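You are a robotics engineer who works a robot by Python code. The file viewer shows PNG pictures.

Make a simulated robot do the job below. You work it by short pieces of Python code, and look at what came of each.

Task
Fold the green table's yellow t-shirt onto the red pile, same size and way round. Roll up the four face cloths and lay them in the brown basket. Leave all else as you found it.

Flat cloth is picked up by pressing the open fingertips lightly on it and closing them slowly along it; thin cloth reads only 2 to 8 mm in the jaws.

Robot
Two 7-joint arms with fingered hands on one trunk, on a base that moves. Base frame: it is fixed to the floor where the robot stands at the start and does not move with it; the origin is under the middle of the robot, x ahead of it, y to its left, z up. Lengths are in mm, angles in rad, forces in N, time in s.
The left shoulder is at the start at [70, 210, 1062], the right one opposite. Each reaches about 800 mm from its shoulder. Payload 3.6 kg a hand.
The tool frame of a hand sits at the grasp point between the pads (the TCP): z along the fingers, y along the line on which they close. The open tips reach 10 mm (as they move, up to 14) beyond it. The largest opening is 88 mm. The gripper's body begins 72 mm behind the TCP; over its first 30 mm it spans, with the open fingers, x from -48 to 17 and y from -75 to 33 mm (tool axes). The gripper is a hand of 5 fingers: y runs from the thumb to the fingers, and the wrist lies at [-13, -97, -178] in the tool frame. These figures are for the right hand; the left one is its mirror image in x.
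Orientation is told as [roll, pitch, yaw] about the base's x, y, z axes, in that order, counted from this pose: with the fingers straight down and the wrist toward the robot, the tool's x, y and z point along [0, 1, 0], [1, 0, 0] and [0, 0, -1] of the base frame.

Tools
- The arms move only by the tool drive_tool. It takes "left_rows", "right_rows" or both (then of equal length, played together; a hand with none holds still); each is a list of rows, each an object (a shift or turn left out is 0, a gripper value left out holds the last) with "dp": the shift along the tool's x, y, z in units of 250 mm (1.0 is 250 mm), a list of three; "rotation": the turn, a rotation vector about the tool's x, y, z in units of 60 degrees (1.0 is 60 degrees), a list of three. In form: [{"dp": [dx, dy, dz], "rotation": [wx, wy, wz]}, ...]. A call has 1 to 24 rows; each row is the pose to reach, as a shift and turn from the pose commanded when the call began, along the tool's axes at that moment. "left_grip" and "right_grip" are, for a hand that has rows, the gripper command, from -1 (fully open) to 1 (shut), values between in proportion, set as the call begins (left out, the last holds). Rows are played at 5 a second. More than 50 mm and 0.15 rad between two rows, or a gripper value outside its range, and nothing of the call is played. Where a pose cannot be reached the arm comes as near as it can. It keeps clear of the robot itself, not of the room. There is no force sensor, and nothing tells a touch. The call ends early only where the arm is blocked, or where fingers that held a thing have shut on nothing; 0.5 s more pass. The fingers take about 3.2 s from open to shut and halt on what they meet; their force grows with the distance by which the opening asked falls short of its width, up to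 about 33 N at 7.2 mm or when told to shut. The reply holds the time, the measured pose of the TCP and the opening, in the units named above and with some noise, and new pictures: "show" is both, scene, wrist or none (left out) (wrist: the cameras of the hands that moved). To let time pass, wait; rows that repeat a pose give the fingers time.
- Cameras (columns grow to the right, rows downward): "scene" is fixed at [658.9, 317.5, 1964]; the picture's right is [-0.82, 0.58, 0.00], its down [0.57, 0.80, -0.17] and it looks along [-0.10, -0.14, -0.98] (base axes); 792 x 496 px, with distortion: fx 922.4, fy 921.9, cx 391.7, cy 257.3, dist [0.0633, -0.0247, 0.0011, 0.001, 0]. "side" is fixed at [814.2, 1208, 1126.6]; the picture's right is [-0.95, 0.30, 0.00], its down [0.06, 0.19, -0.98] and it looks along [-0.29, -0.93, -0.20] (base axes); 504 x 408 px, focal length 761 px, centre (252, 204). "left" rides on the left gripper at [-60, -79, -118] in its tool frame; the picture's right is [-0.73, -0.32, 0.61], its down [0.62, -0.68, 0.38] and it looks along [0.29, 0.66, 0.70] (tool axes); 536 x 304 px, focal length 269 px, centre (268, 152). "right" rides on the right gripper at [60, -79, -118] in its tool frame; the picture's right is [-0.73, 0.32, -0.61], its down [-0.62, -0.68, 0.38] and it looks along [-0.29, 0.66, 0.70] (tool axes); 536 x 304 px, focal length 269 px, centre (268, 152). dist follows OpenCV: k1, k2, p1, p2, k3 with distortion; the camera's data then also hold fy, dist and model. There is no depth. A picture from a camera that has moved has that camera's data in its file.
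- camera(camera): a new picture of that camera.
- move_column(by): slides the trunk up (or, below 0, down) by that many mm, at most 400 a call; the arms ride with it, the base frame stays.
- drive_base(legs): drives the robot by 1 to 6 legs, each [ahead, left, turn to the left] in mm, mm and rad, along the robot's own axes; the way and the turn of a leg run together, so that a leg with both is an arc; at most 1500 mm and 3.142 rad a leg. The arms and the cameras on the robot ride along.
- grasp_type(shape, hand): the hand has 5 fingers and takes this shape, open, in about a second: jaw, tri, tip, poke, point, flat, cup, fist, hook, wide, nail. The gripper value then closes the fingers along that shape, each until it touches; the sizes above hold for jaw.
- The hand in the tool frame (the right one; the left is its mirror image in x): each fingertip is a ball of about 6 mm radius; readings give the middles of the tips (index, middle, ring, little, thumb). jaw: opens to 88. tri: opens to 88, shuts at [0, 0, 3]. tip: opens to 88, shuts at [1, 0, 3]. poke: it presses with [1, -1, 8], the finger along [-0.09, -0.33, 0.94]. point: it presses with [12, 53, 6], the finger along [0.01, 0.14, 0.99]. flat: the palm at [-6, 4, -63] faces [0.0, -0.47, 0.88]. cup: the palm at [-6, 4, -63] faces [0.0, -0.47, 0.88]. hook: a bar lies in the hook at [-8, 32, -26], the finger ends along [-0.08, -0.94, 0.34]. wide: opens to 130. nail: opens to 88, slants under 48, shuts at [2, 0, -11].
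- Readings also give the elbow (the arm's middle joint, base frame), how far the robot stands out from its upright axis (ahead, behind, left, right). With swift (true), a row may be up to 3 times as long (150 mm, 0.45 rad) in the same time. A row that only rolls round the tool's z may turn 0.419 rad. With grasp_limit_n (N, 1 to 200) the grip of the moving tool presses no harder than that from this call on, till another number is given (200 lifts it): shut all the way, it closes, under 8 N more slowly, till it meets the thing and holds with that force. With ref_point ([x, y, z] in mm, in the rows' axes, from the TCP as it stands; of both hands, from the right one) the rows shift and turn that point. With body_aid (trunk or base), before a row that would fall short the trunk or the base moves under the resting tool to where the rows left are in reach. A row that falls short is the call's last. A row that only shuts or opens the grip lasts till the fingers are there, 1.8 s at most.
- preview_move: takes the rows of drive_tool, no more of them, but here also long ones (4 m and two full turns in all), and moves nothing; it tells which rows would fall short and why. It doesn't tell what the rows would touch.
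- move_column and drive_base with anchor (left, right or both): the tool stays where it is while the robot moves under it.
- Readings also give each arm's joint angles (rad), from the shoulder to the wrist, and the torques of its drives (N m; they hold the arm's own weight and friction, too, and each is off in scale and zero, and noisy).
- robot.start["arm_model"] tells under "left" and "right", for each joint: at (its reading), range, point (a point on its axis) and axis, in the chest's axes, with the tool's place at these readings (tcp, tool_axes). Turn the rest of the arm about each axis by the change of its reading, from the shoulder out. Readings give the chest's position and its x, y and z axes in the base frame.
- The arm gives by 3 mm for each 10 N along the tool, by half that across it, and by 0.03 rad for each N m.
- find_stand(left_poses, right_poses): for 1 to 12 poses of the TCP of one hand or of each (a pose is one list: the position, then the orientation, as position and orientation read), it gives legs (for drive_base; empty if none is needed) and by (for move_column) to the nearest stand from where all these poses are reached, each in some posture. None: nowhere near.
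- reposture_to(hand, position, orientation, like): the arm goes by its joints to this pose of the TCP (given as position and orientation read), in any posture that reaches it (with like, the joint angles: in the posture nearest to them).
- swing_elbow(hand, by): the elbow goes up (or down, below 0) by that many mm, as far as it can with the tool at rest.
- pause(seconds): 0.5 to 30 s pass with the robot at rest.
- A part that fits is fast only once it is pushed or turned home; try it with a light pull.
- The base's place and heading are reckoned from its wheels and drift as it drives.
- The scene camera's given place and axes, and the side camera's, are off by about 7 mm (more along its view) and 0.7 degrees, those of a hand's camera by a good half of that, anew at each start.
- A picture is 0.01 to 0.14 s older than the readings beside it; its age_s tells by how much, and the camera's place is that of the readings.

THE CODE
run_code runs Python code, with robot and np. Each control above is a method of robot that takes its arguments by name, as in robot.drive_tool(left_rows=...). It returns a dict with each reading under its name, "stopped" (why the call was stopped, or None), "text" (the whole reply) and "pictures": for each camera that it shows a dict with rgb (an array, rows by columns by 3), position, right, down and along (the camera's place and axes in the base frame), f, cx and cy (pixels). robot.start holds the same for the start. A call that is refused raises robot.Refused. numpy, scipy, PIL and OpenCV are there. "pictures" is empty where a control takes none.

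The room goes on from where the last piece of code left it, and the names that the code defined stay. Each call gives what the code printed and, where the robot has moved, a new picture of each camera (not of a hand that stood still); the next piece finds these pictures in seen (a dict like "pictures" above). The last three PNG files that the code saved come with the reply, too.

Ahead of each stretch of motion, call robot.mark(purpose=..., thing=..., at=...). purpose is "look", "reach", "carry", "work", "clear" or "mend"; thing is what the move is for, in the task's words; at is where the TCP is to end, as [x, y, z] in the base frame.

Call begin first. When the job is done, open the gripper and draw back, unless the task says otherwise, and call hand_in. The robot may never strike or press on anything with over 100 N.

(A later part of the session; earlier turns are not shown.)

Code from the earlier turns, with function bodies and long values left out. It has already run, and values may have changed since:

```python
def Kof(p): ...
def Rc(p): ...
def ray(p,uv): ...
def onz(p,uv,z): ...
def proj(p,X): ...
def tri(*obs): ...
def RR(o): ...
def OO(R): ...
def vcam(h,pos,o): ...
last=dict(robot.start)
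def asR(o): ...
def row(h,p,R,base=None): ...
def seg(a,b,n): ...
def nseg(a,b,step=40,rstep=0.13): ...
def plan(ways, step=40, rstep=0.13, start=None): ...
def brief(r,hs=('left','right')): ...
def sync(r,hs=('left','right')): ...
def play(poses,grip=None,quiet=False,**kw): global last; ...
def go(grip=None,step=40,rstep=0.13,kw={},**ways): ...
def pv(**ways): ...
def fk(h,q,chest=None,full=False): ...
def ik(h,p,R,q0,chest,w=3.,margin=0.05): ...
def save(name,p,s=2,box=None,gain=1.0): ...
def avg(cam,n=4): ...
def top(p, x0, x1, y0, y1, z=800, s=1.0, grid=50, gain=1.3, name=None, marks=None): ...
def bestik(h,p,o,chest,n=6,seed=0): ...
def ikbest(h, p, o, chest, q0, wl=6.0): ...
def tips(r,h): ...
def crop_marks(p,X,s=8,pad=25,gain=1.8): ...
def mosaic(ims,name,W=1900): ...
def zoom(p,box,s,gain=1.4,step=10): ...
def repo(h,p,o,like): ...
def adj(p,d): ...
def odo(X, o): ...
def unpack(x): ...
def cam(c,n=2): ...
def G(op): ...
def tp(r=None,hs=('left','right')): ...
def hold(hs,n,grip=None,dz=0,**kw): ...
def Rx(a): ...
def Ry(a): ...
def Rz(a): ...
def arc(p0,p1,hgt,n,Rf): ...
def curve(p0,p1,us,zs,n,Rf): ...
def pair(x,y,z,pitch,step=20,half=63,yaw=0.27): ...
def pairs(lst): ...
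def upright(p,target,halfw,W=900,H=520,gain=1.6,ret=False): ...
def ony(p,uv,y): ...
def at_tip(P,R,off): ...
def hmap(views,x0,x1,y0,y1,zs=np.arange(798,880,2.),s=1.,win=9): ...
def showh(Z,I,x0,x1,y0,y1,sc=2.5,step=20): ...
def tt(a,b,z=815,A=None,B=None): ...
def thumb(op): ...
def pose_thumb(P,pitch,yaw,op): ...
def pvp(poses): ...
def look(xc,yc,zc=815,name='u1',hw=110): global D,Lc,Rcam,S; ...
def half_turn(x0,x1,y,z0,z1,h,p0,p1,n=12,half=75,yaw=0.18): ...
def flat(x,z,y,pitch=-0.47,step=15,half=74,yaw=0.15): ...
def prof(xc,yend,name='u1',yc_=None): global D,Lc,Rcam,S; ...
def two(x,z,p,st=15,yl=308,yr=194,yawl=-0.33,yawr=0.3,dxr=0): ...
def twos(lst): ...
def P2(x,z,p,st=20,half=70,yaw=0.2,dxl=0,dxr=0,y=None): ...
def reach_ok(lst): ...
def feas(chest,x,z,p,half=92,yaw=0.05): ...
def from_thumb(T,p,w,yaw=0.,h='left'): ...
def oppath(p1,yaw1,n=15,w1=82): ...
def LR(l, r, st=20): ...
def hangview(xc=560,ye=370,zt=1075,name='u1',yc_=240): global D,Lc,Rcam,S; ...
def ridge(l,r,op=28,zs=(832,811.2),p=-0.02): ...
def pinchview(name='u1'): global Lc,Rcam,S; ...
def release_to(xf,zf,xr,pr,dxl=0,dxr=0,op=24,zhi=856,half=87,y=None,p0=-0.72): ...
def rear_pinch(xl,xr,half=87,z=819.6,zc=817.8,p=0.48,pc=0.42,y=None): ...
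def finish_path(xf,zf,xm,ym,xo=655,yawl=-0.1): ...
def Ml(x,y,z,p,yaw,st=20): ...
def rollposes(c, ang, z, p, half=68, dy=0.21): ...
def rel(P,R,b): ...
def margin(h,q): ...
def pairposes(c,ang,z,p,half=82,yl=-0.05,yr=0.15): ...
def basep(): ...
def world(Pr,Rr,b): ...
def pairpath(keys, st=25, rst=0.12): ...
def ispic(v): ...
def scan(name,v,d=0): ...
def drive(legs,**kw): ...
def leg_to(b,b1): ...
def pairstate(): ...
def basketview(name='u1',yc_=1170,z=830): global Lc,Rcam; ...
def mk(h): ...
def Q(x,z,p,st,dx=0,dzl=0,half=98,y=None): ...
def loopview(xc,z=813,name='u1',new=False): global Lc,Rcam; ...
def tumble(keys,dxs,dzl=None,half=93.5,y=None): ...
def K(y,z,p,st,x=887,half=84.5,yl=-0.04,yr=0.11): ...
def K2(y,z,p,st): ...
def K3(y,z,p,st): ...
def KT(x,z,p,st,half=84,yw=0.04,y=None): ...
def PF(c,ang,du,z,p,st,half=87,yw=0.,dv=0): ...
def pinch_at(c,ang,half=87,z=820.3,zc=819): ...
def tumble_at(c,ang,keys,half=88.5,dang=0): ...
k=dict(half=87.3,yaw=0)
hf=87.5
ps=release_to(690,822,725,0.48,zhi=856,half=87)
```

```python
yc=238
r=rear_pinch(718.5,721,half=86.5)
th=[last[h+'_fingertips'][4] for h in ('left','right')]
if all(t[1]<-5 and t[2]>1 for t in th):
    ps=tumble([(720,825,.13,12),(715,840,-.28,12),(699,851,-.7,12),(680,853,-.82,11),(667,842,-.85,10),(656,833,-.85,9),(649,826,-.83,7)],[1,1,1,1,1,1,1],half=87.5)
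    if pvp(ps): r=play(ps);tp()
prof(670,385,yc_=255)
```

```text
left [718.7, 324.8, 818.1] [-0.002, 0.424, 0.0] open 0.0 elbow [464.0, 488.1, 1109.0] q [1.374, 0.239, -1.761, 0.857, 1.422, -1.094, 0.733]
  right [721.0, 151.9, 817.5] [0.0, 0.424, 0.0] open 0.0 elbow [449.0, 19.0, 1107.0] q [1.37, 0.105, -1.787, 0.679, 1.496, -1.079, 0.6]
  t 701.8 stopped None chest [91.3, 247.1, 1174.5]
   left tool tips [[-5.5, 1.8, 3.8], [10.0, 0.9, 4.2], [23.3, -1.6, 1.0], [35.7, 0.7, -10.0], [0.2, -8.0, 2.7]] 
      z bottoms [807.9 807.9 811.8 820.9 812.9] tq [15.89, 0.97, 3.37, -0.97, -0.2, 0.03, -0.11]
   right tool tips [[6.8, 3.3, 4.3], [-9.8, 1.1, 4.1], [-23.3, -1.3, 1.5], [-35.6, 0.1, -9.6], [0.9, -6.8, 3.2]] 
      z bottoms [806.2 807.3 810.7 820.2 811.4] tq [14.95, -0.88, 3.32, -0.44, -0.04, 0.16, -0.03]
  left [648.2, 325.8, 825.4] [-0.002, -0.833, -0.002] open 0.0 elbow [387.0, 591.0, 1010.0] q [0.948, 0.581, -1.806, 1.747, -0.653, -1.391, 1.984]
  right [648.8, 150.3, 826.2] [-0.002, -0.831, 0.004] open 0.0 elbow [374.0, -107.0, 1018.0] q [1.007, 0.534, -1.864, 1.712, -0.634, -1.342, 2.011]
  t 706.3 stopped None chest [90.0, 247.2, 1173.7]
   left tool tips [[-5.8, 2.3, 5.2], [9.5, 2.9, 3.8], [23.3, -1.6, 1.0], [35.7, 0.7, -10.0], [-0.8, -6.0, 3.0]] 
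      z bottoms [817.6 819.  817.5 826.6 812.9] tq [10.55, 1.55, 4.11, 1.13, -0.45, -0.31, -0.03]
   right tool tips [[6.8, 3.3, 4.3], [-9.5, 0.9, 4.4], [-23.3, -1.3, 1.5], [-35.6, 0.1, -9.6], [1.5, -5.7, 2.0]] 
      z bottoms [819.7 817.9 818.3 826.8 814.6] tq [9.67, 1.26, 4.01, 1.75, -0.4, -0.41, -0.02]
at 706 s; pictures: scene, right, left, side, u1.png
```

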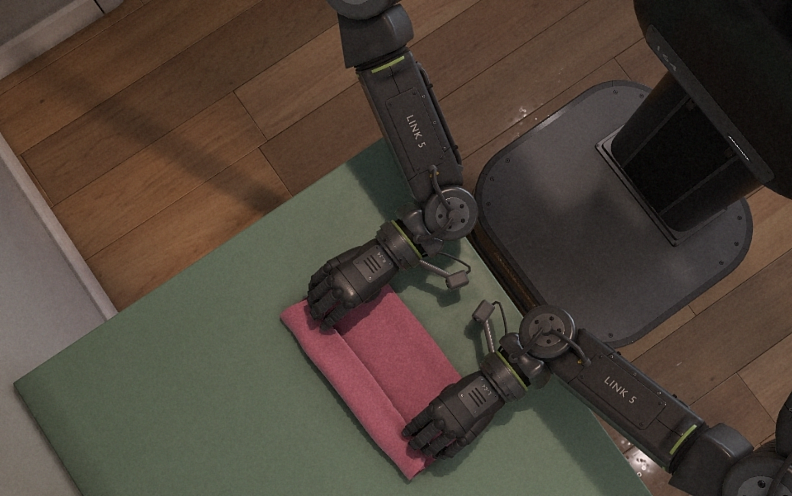

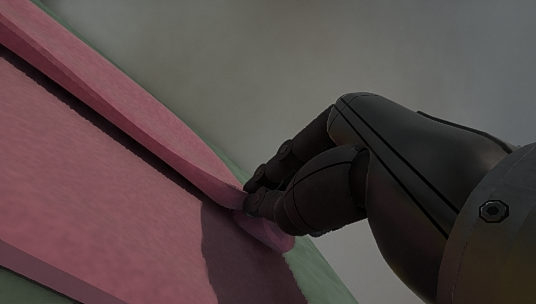

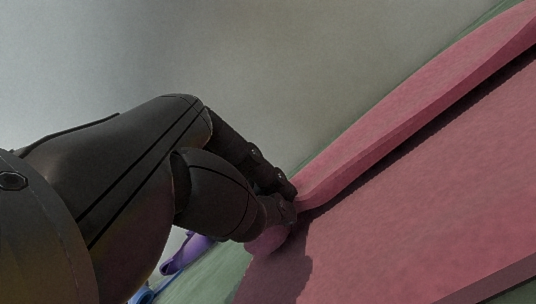

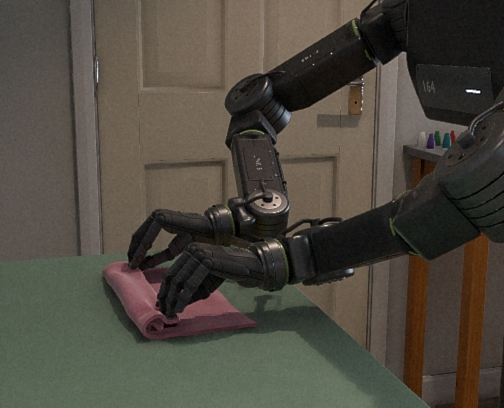

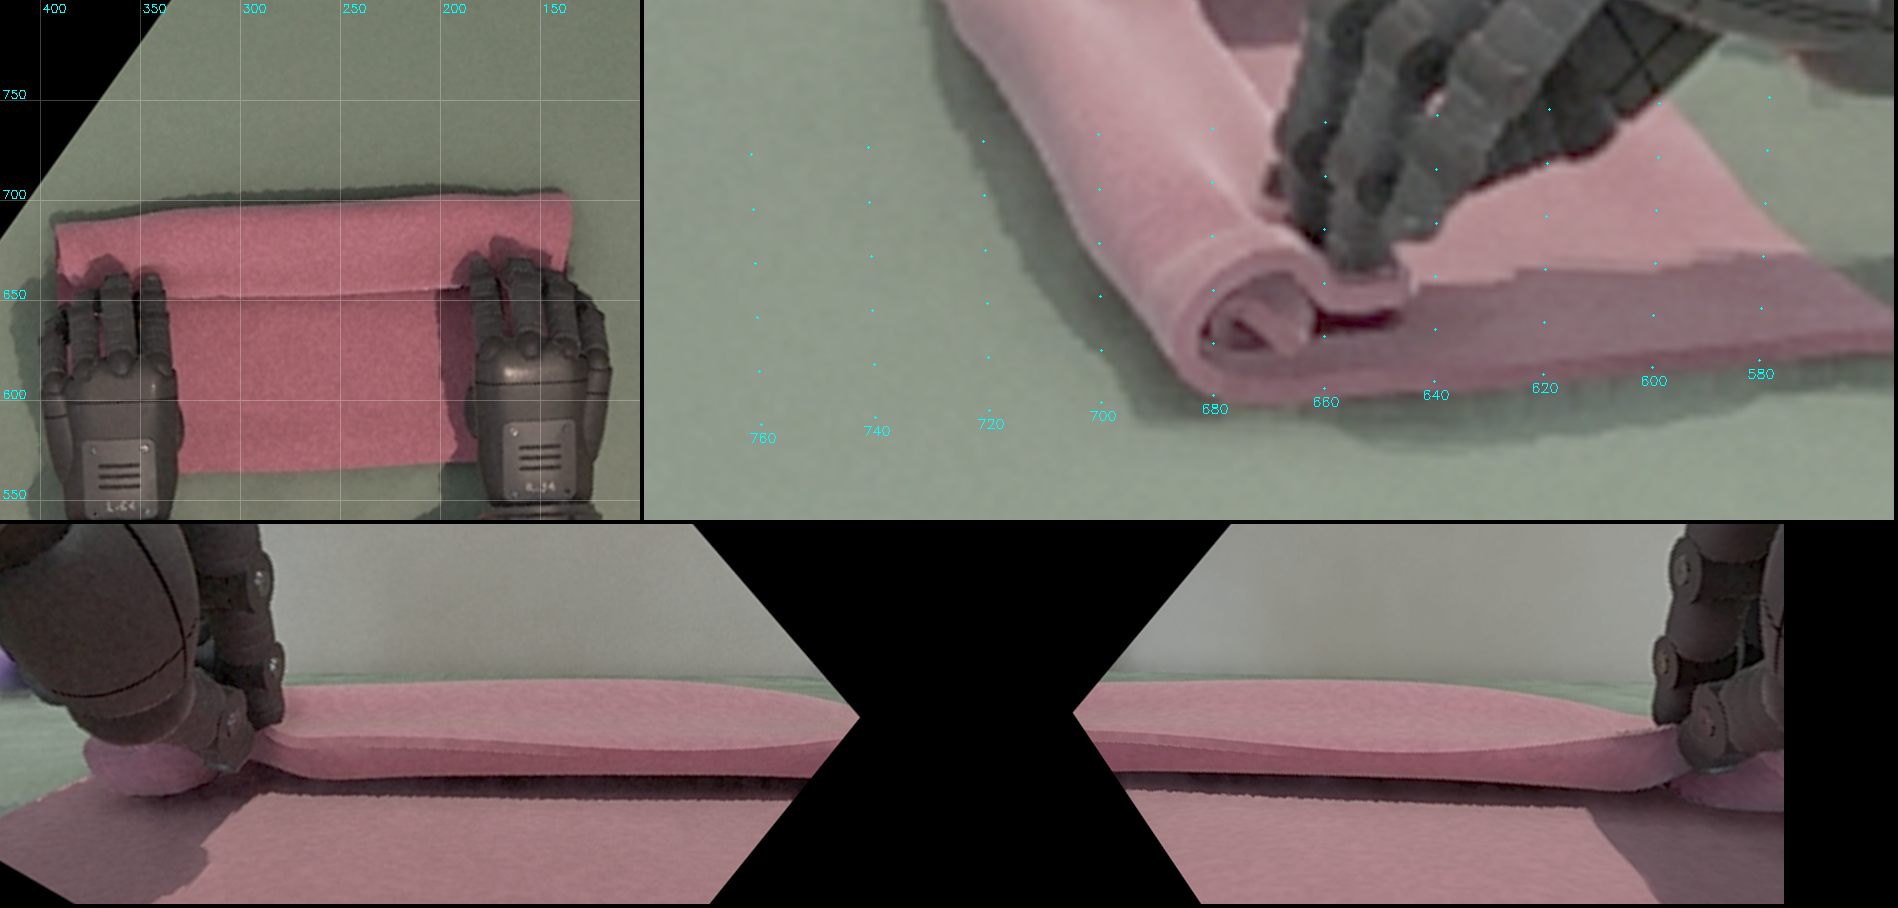

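```python
ps=release_to(649,826,686,0.48,zhi=862,half=86.5,p0=-0.83)
if pvp(ps): r=play(ps,{'left':G(27),'right':G(27)})
prof(670,385,yc_=255);loopview(675,815,'u2')
```

```text
left [690.3, 324.8, 856.1] [-0.002, 0.485, -0.004] open 27.3 elbow [460.0, 519.0, 1112.0] q [1.358, 0.344, -1.576, 1.075, 1.311, -1.292, 0.805]
  right [688.3, 150.8, 857.2] [-0.004, 0.485, 0.002] open 28.1 elbow [444.0, -26.0, 1111.1] q [1.358, 0.255, -1.566, 0.99, 1.311, -1.293, 0.73]
  t 710.1 stopped None chest [91.8, 247.2, 1175.4]
at 710 s; pictures: scene, right, left, side, u1.png, u2.png
```

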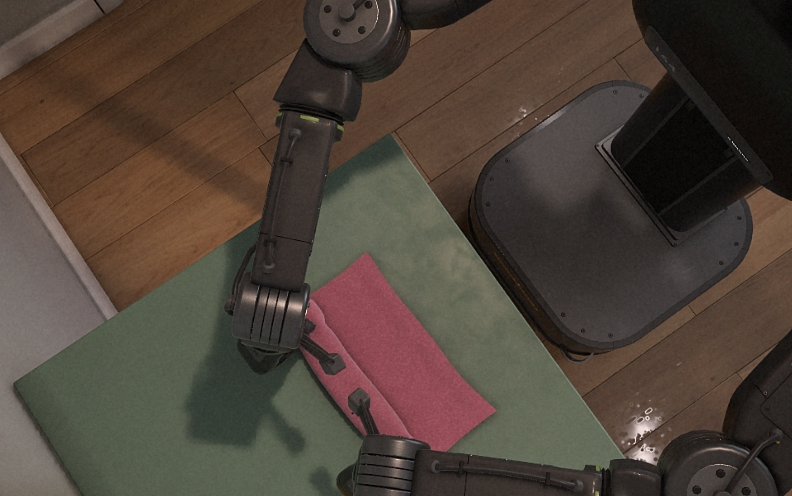

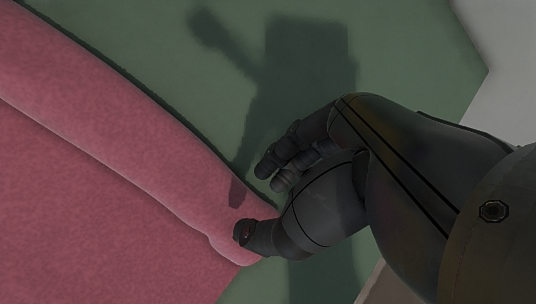

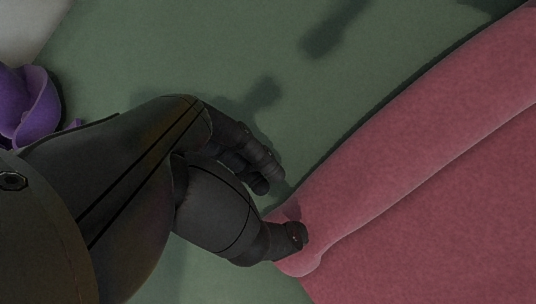

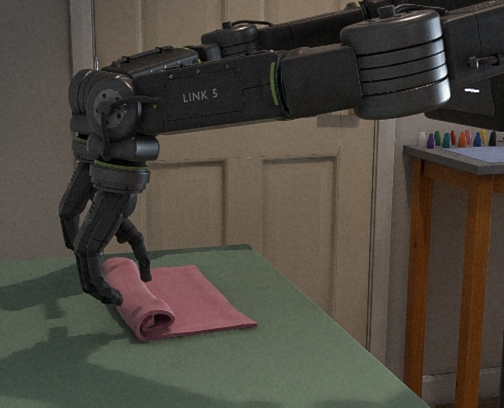

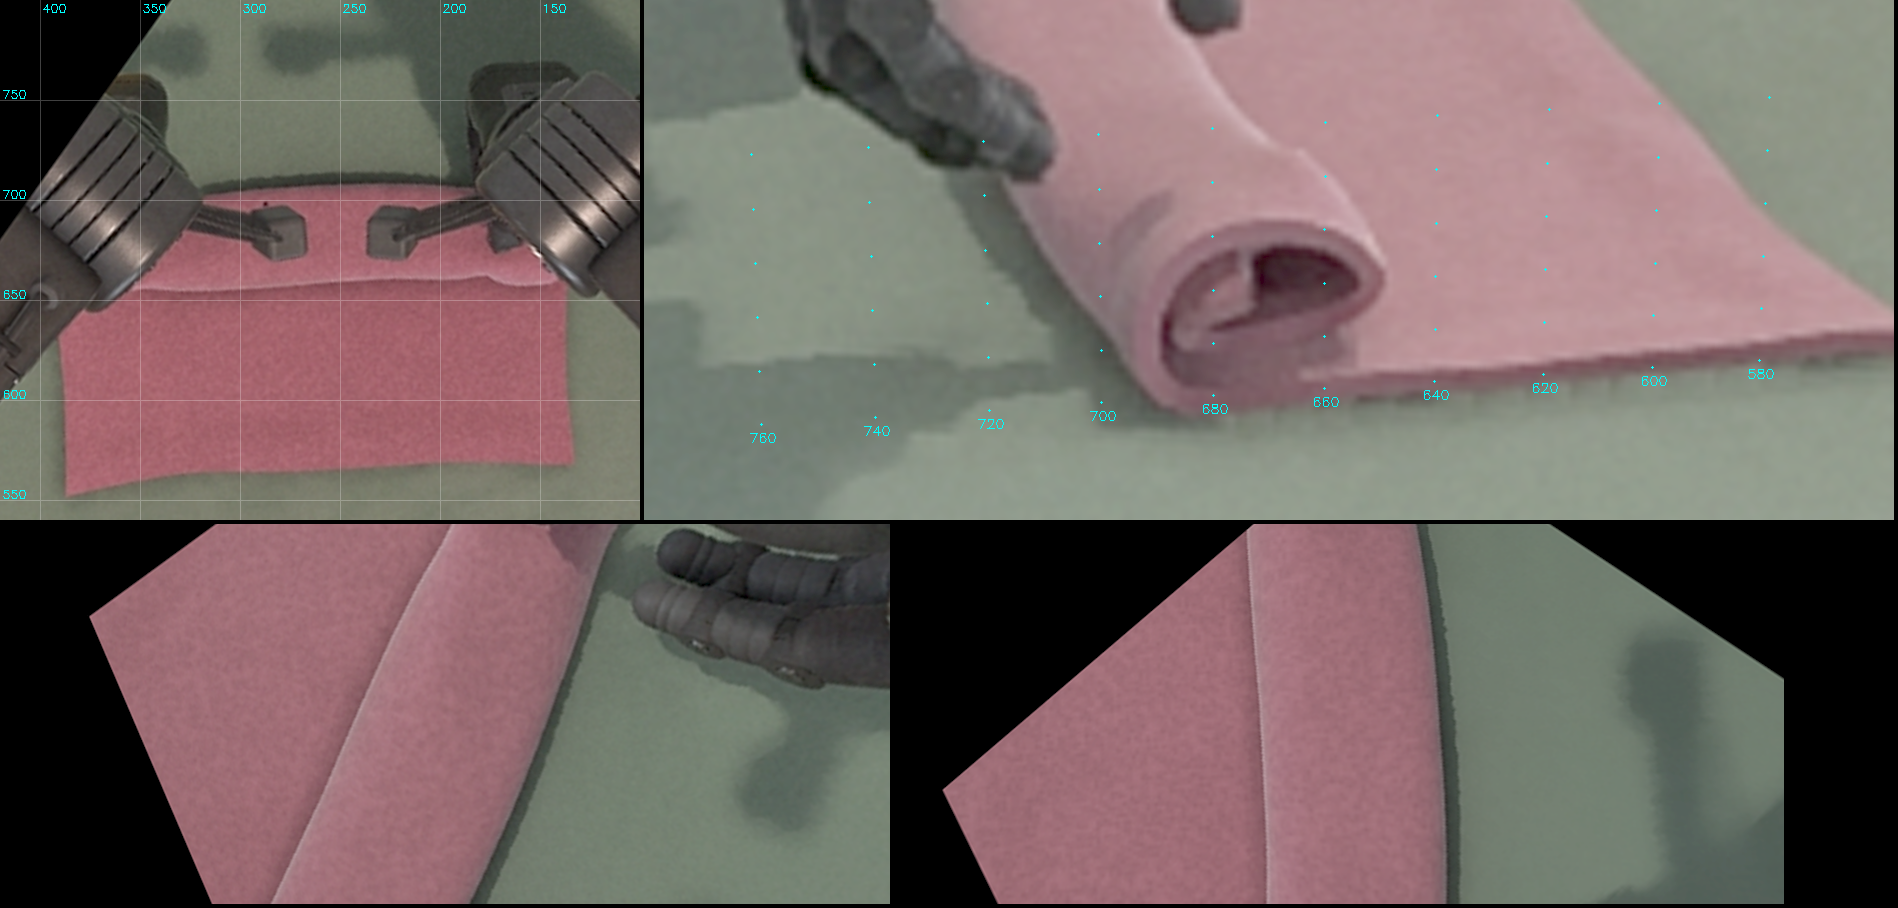

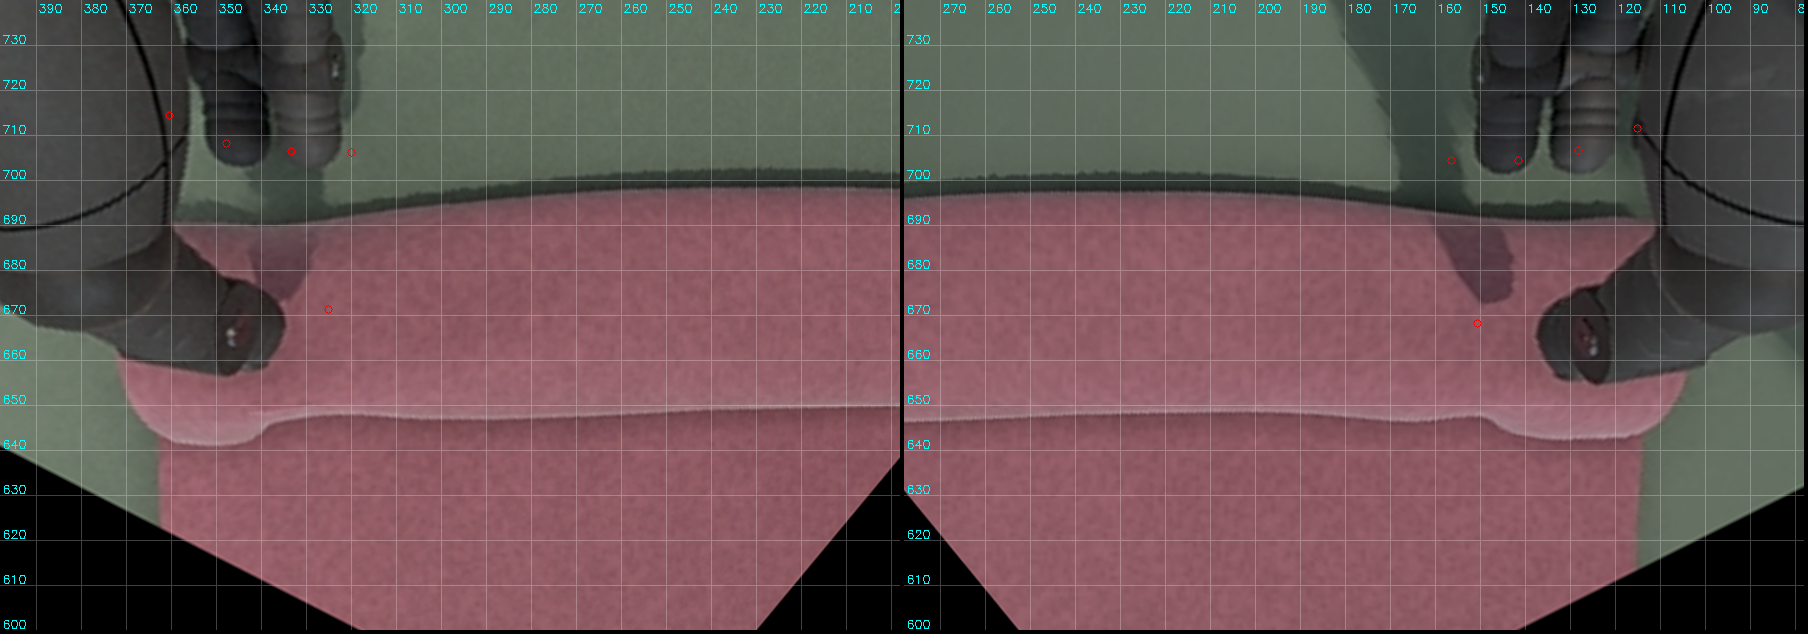

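```python
r=rear_pinch(681.5,682.5,half=86.5)
th=[last[h+'_fingertips'][4] for h in ('left','right')]
if all(t[1]<-5 and t[2]>1 for t in th):
    ps=tumble([(683,828,.15,12),(676,842,-.27,12),(660,852,-.7,12),(641,853,-.83,11),(631,843,-.85,10),(621,834,-.85,9),(612,828,-.82,7)],[0]*7,half=87.5)
    if pvp(ps): r=play(ps);tp()
prof(635,385,yc_=255)
```

```text
left [682.4, 325.2, 817.8] [-0.002, 0.424, -0.004] open 0.0 elbow [455.0, 528.0, 1101.0] q [1.328, 0.37, -1.669, 1.143, 1.257, -1.162, 0.897]
  right [682.3, 151.6, 818.3] [-0.002, 0.421, 0.002] open 0.0 elbow [440.0, -34.0, 1099.0] q [1.326, 0.281, -1.663, 1.052, 1.269, -1.157, 0.817]
  t 713.4 stopped None chest [91.1, 247.3, 1174.7]
   left tool tips [[-5.8, 3.5, 4.1], [9.7, 4.0, 4.9], [23.7, -0.7, 0.6], [35.9, 1.4, -9.8], [-0.4, -14.1, 3.7]] 
      z bottoms [806.6 805.7 811.5 820.1 814.2] tq [15.49, 0.86, 4.04, 0.47, -0.06, 0.1, -0.05]
   right tool tips [[4.9, 2.0, 3.0], [-9.8, 4.9, 3.8], [-23.1, 0.0, -0.4], [-36.1, 0.1, -11.4], [0.1, -12.7, 3.3]] 
      z bottoms [808.7 806.8 812.7 822.7 814.5] tq [14.12, 0.09, 3.94, 0.46, -0.25, 0.0, -0.05]
  left [612.3, 326.0, 827.3] [-0.002, -0.819, -0.002] open 0.0 elbow [344.0, 606.0, 975.0] q [0.716, 0.635, -1.581, 1.862, -0.777, -1.363, 1.82]
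  right [611.7, 150.1, 828.0] [0.003, -0.826, -0.003] open 0.0 elbow [335.0, -123.0, 986.0] q [0.806, 0.602, -1.679, 1.833, -0.754, -1.339, 1.868]
  t 718.1 stopped None chest [89.7, 247.1, 1174.6]
   left tool tips [[-5.9, 9.9, 5.3], [9.9, 8.7, 6.1], [23.3, 0.2, 1.0], [35.9, 1.4, -9.8], [1.1, -5.2, 1.7]] 
      z bottoms [824.9 823.5 820.7 829.  816.3] tq [9.34, 2.87, 3.52, 2.4, -0.52, -0.27, -0.05]
   right tool tips [[6.2, 8.3, 5.2], [-10.1, 4.8, 5.5], [-23.9, -2.7, 0.4], [-36.1, 0.1, -11.4], [1.8, -4.4, 2.5]] 
      z bottoms [824.6 821.8 819.7 829.7 817.1] tq [9.26, 1.94, 4.45, 2.97, -0.53, -0.22, -0.01]
at 718 s; pictures: scene, right, left, side, u1.png
```

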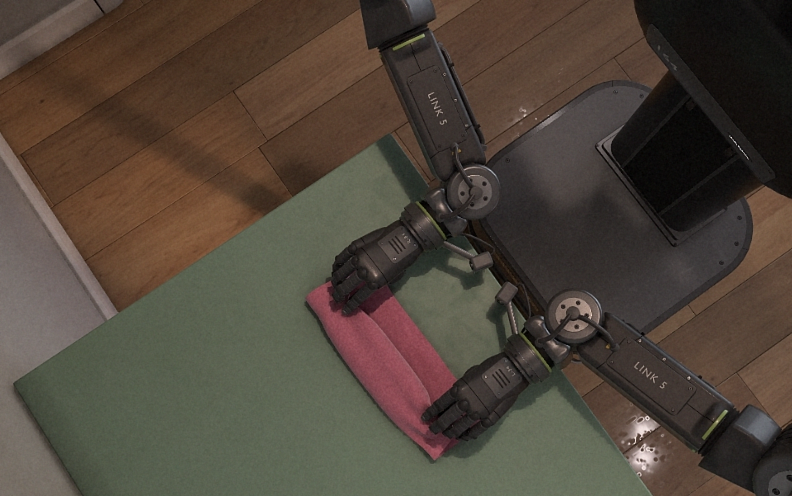

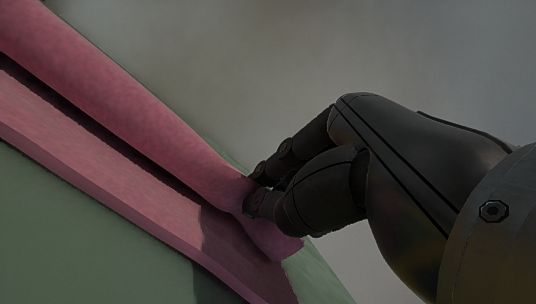

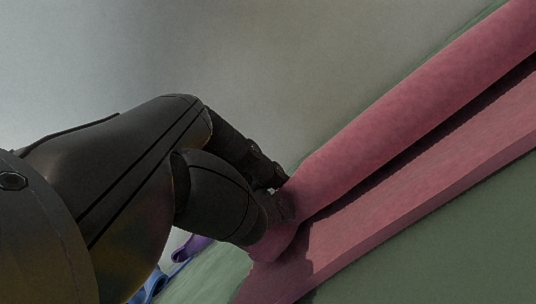

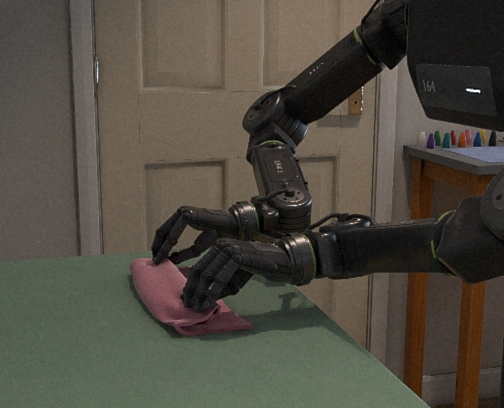

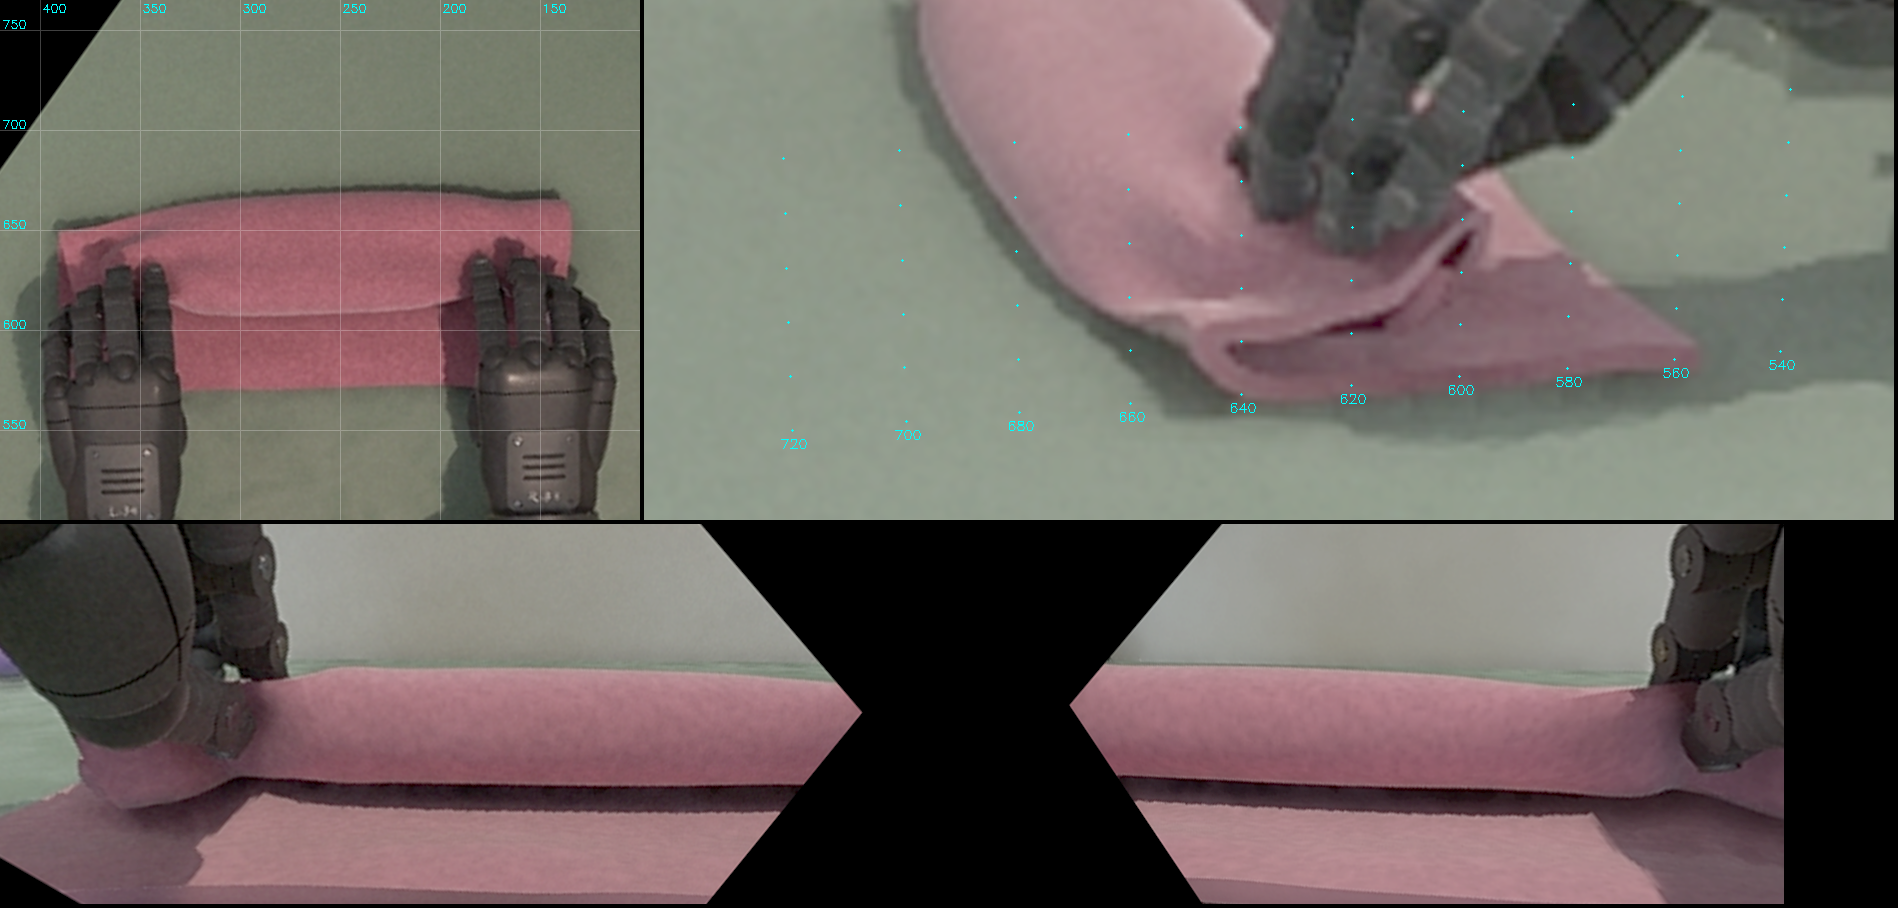

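```python
ps=release_to(612,828,652,0.48,zhi=867,half=86.5,p0=-0.82)
if pvp(ps): r=play(ps,{'left':G(28),'right':G(28)})
prof(635,385,yc_=255);loopview(640,817,'u2')
```

```text
left [655.8, 324.6, 861.0] [0.002, 0.482, -0.002] open 29.2 elbow [450.0, 549.0, 1106.0] q [1.326, 0.442, -1.529, 1.314, 1.234, -1.354, 0.937]
  right [655.4, 151.7, 861.2] [-0.002, 0.483, 0.0] open 30.4 elbow [435.0, -57.0, 1106.0] q [1.332, 0.36, -1.532, 1.234, 1.246, -1.346, 0.866]
  t 721.9 stopped None chest [91.6, 247.2, 1174.7]
at 722 s; pictures: scene, right, left, side, u1.png, u2.png
```

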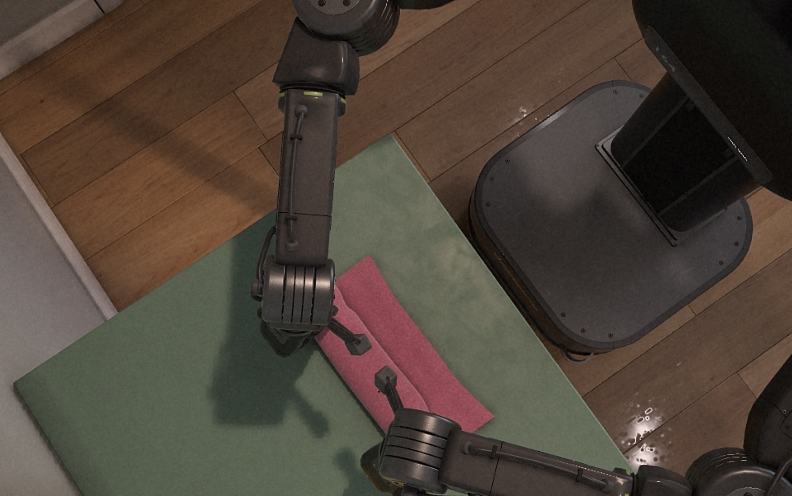

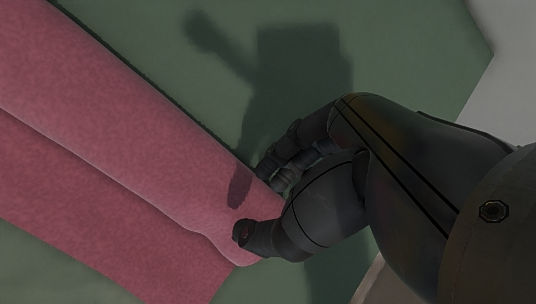

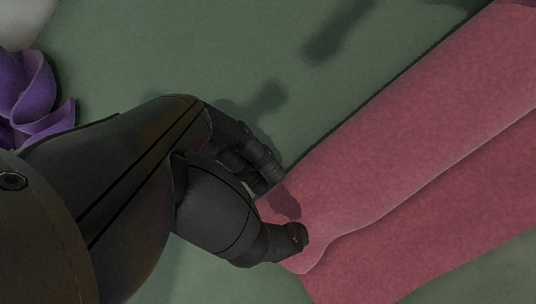

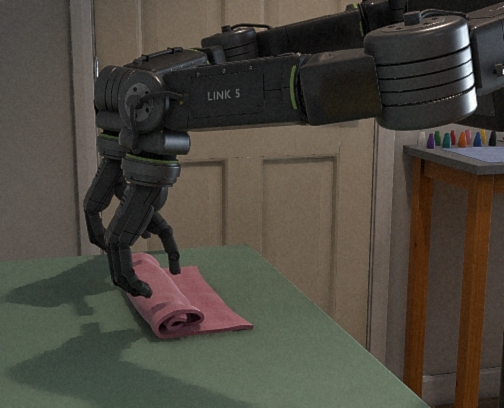

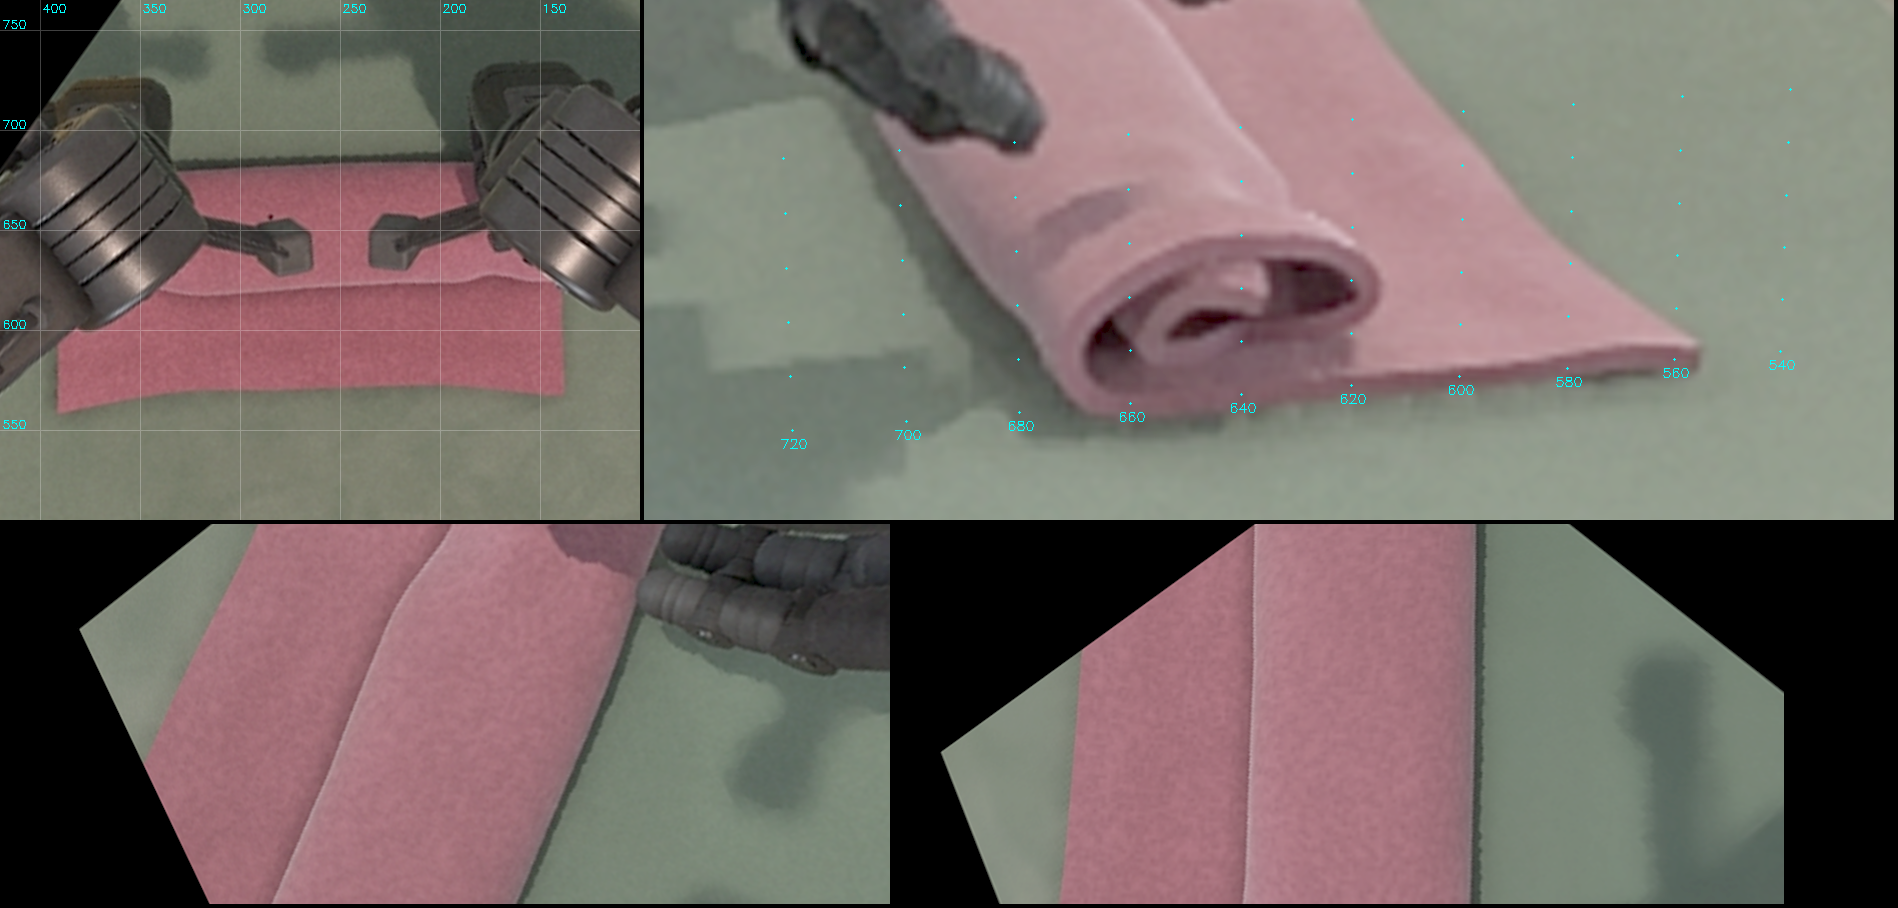

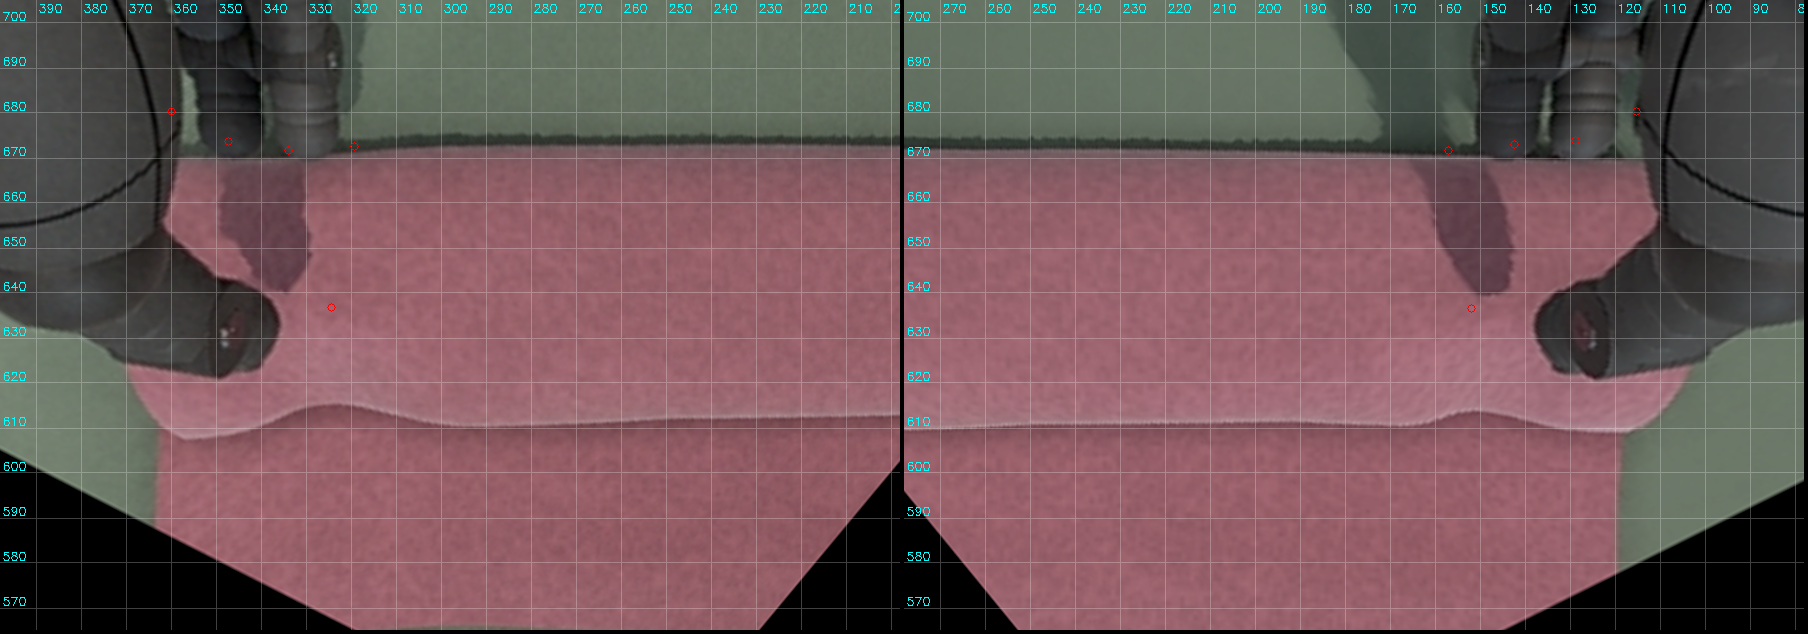

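```python
import inspect
print(yc)
print(brief(last) if 'last' in globals() else None)
```

```text
238
  left [655.8, 324.6, 861.0] [0.002, 0.482, -0.002] open 29.2 elbow [450.0, 549.0, 1106.0] q [1.326, 0.442, -1.529, 1.314, 1.234, -1.354, 0.937]
  right [655.4, 151.7, 861.2] [-0.002, 0.483, 0.0] open 30.4 elbow [435.0, -57.0, 1106.0] q [1.332, 0.36, -1.532, 1.234, 1.246, -1.346, 0.866]
  t 721.9 stopped None chest [91.6, 247.2, 1174.7]
None
at 722 s; pictures: none, as the robot has not moved
```

```python
prof(640,365,'u1')
loopview(640,820,'u2')
```

```text
at 722 s; pictures: u1.png, u2.png
```

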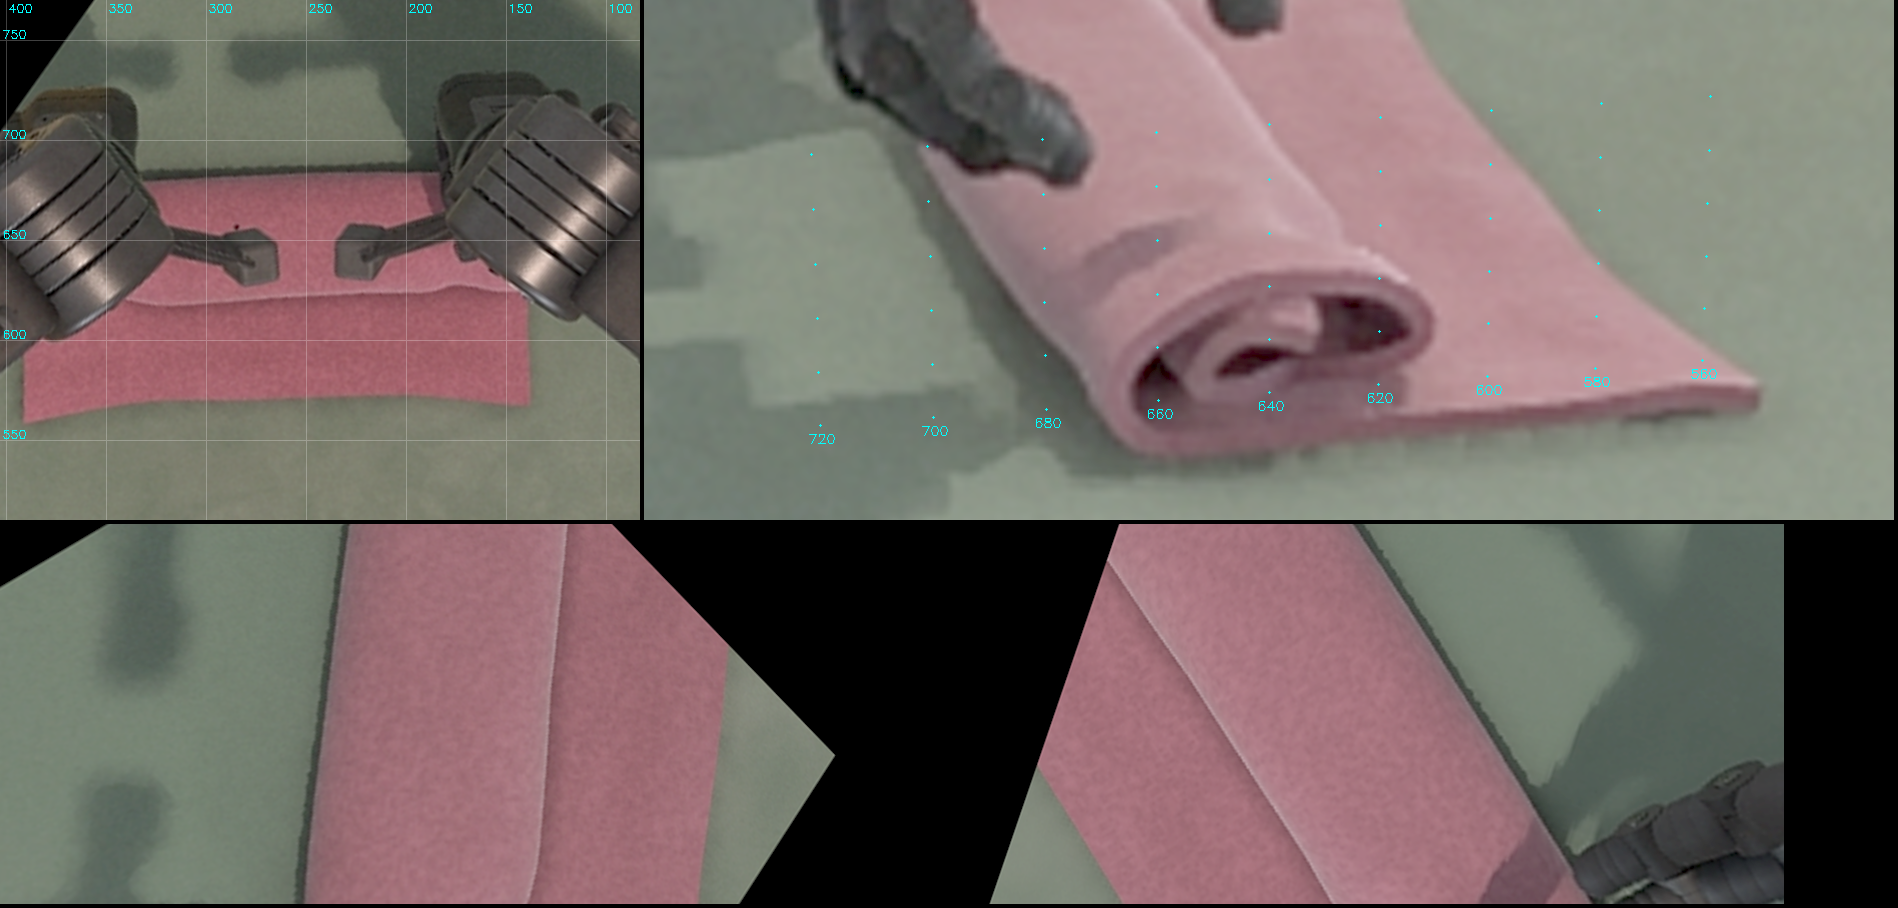

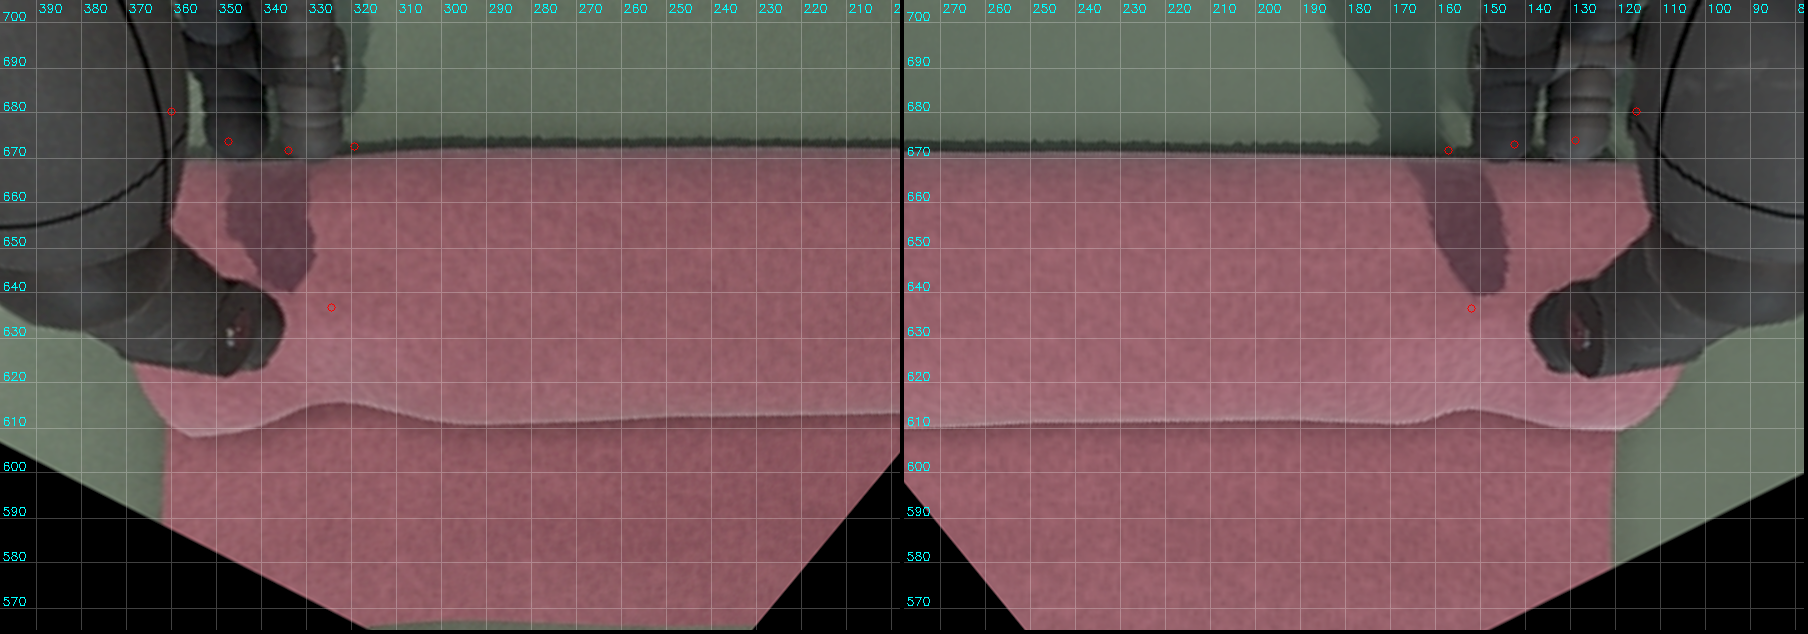

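```python
robot.mark(purpose='reach',thing='pink face cloth',at=[661,238,819])
r=rear_pinch(661,661,half=86.5,z=820.3,zc=819)
prof(640,365,'u1')
```

```text
left [661.7, 324.6, 818.9] [0.0, 0.426, -0.004] open 0.0 elbow [452.0, 543.0, 1104.0] q [1.34, 0.422, -1.695, 1.278, 1.236, -1.175, 0.984]
  right [661.3, 151.3, 819.2] [-0.002, 0.424, 0.0] open 4.7 elbow [436.0, -52.0, 1104.0] q [1.349, 0.342, -1.705, 1.199, 1.262, -1.161, 0.913]
  t 725.4 stopped None chest [91.1, 247.2, 1173.5]
   left tool tips [[-5.6, 2.0, 3.2], [9.7, 2.5, 4.9], [23.3, -0.6, 1.3], [36.5, 0.0, -10.3], [-0.9, -15.1, 3.2]] 
      z bottoms [809.2 807.4 812.  822.3 816.2] tq [14.49, 1.49, 4.14, -0.22, -0.2, -0.14, -0.11]
   right tool tips [[6.7, 8.3, 3.0], [-7.6, 9.9, 3.1], [-23.2, 4.2, 1.8], [-36.1, 5.2, -10.6], [1.2, -4.4, -0.7]] 
      z bottoms [807.  806.3 809.9 820.8 815.6] tq [12.95, 0.96, 4.22, 0.14, -0.15, -0.23, -0.11]
at 726 s; pictures: scene, right, left, side, u1.png
```

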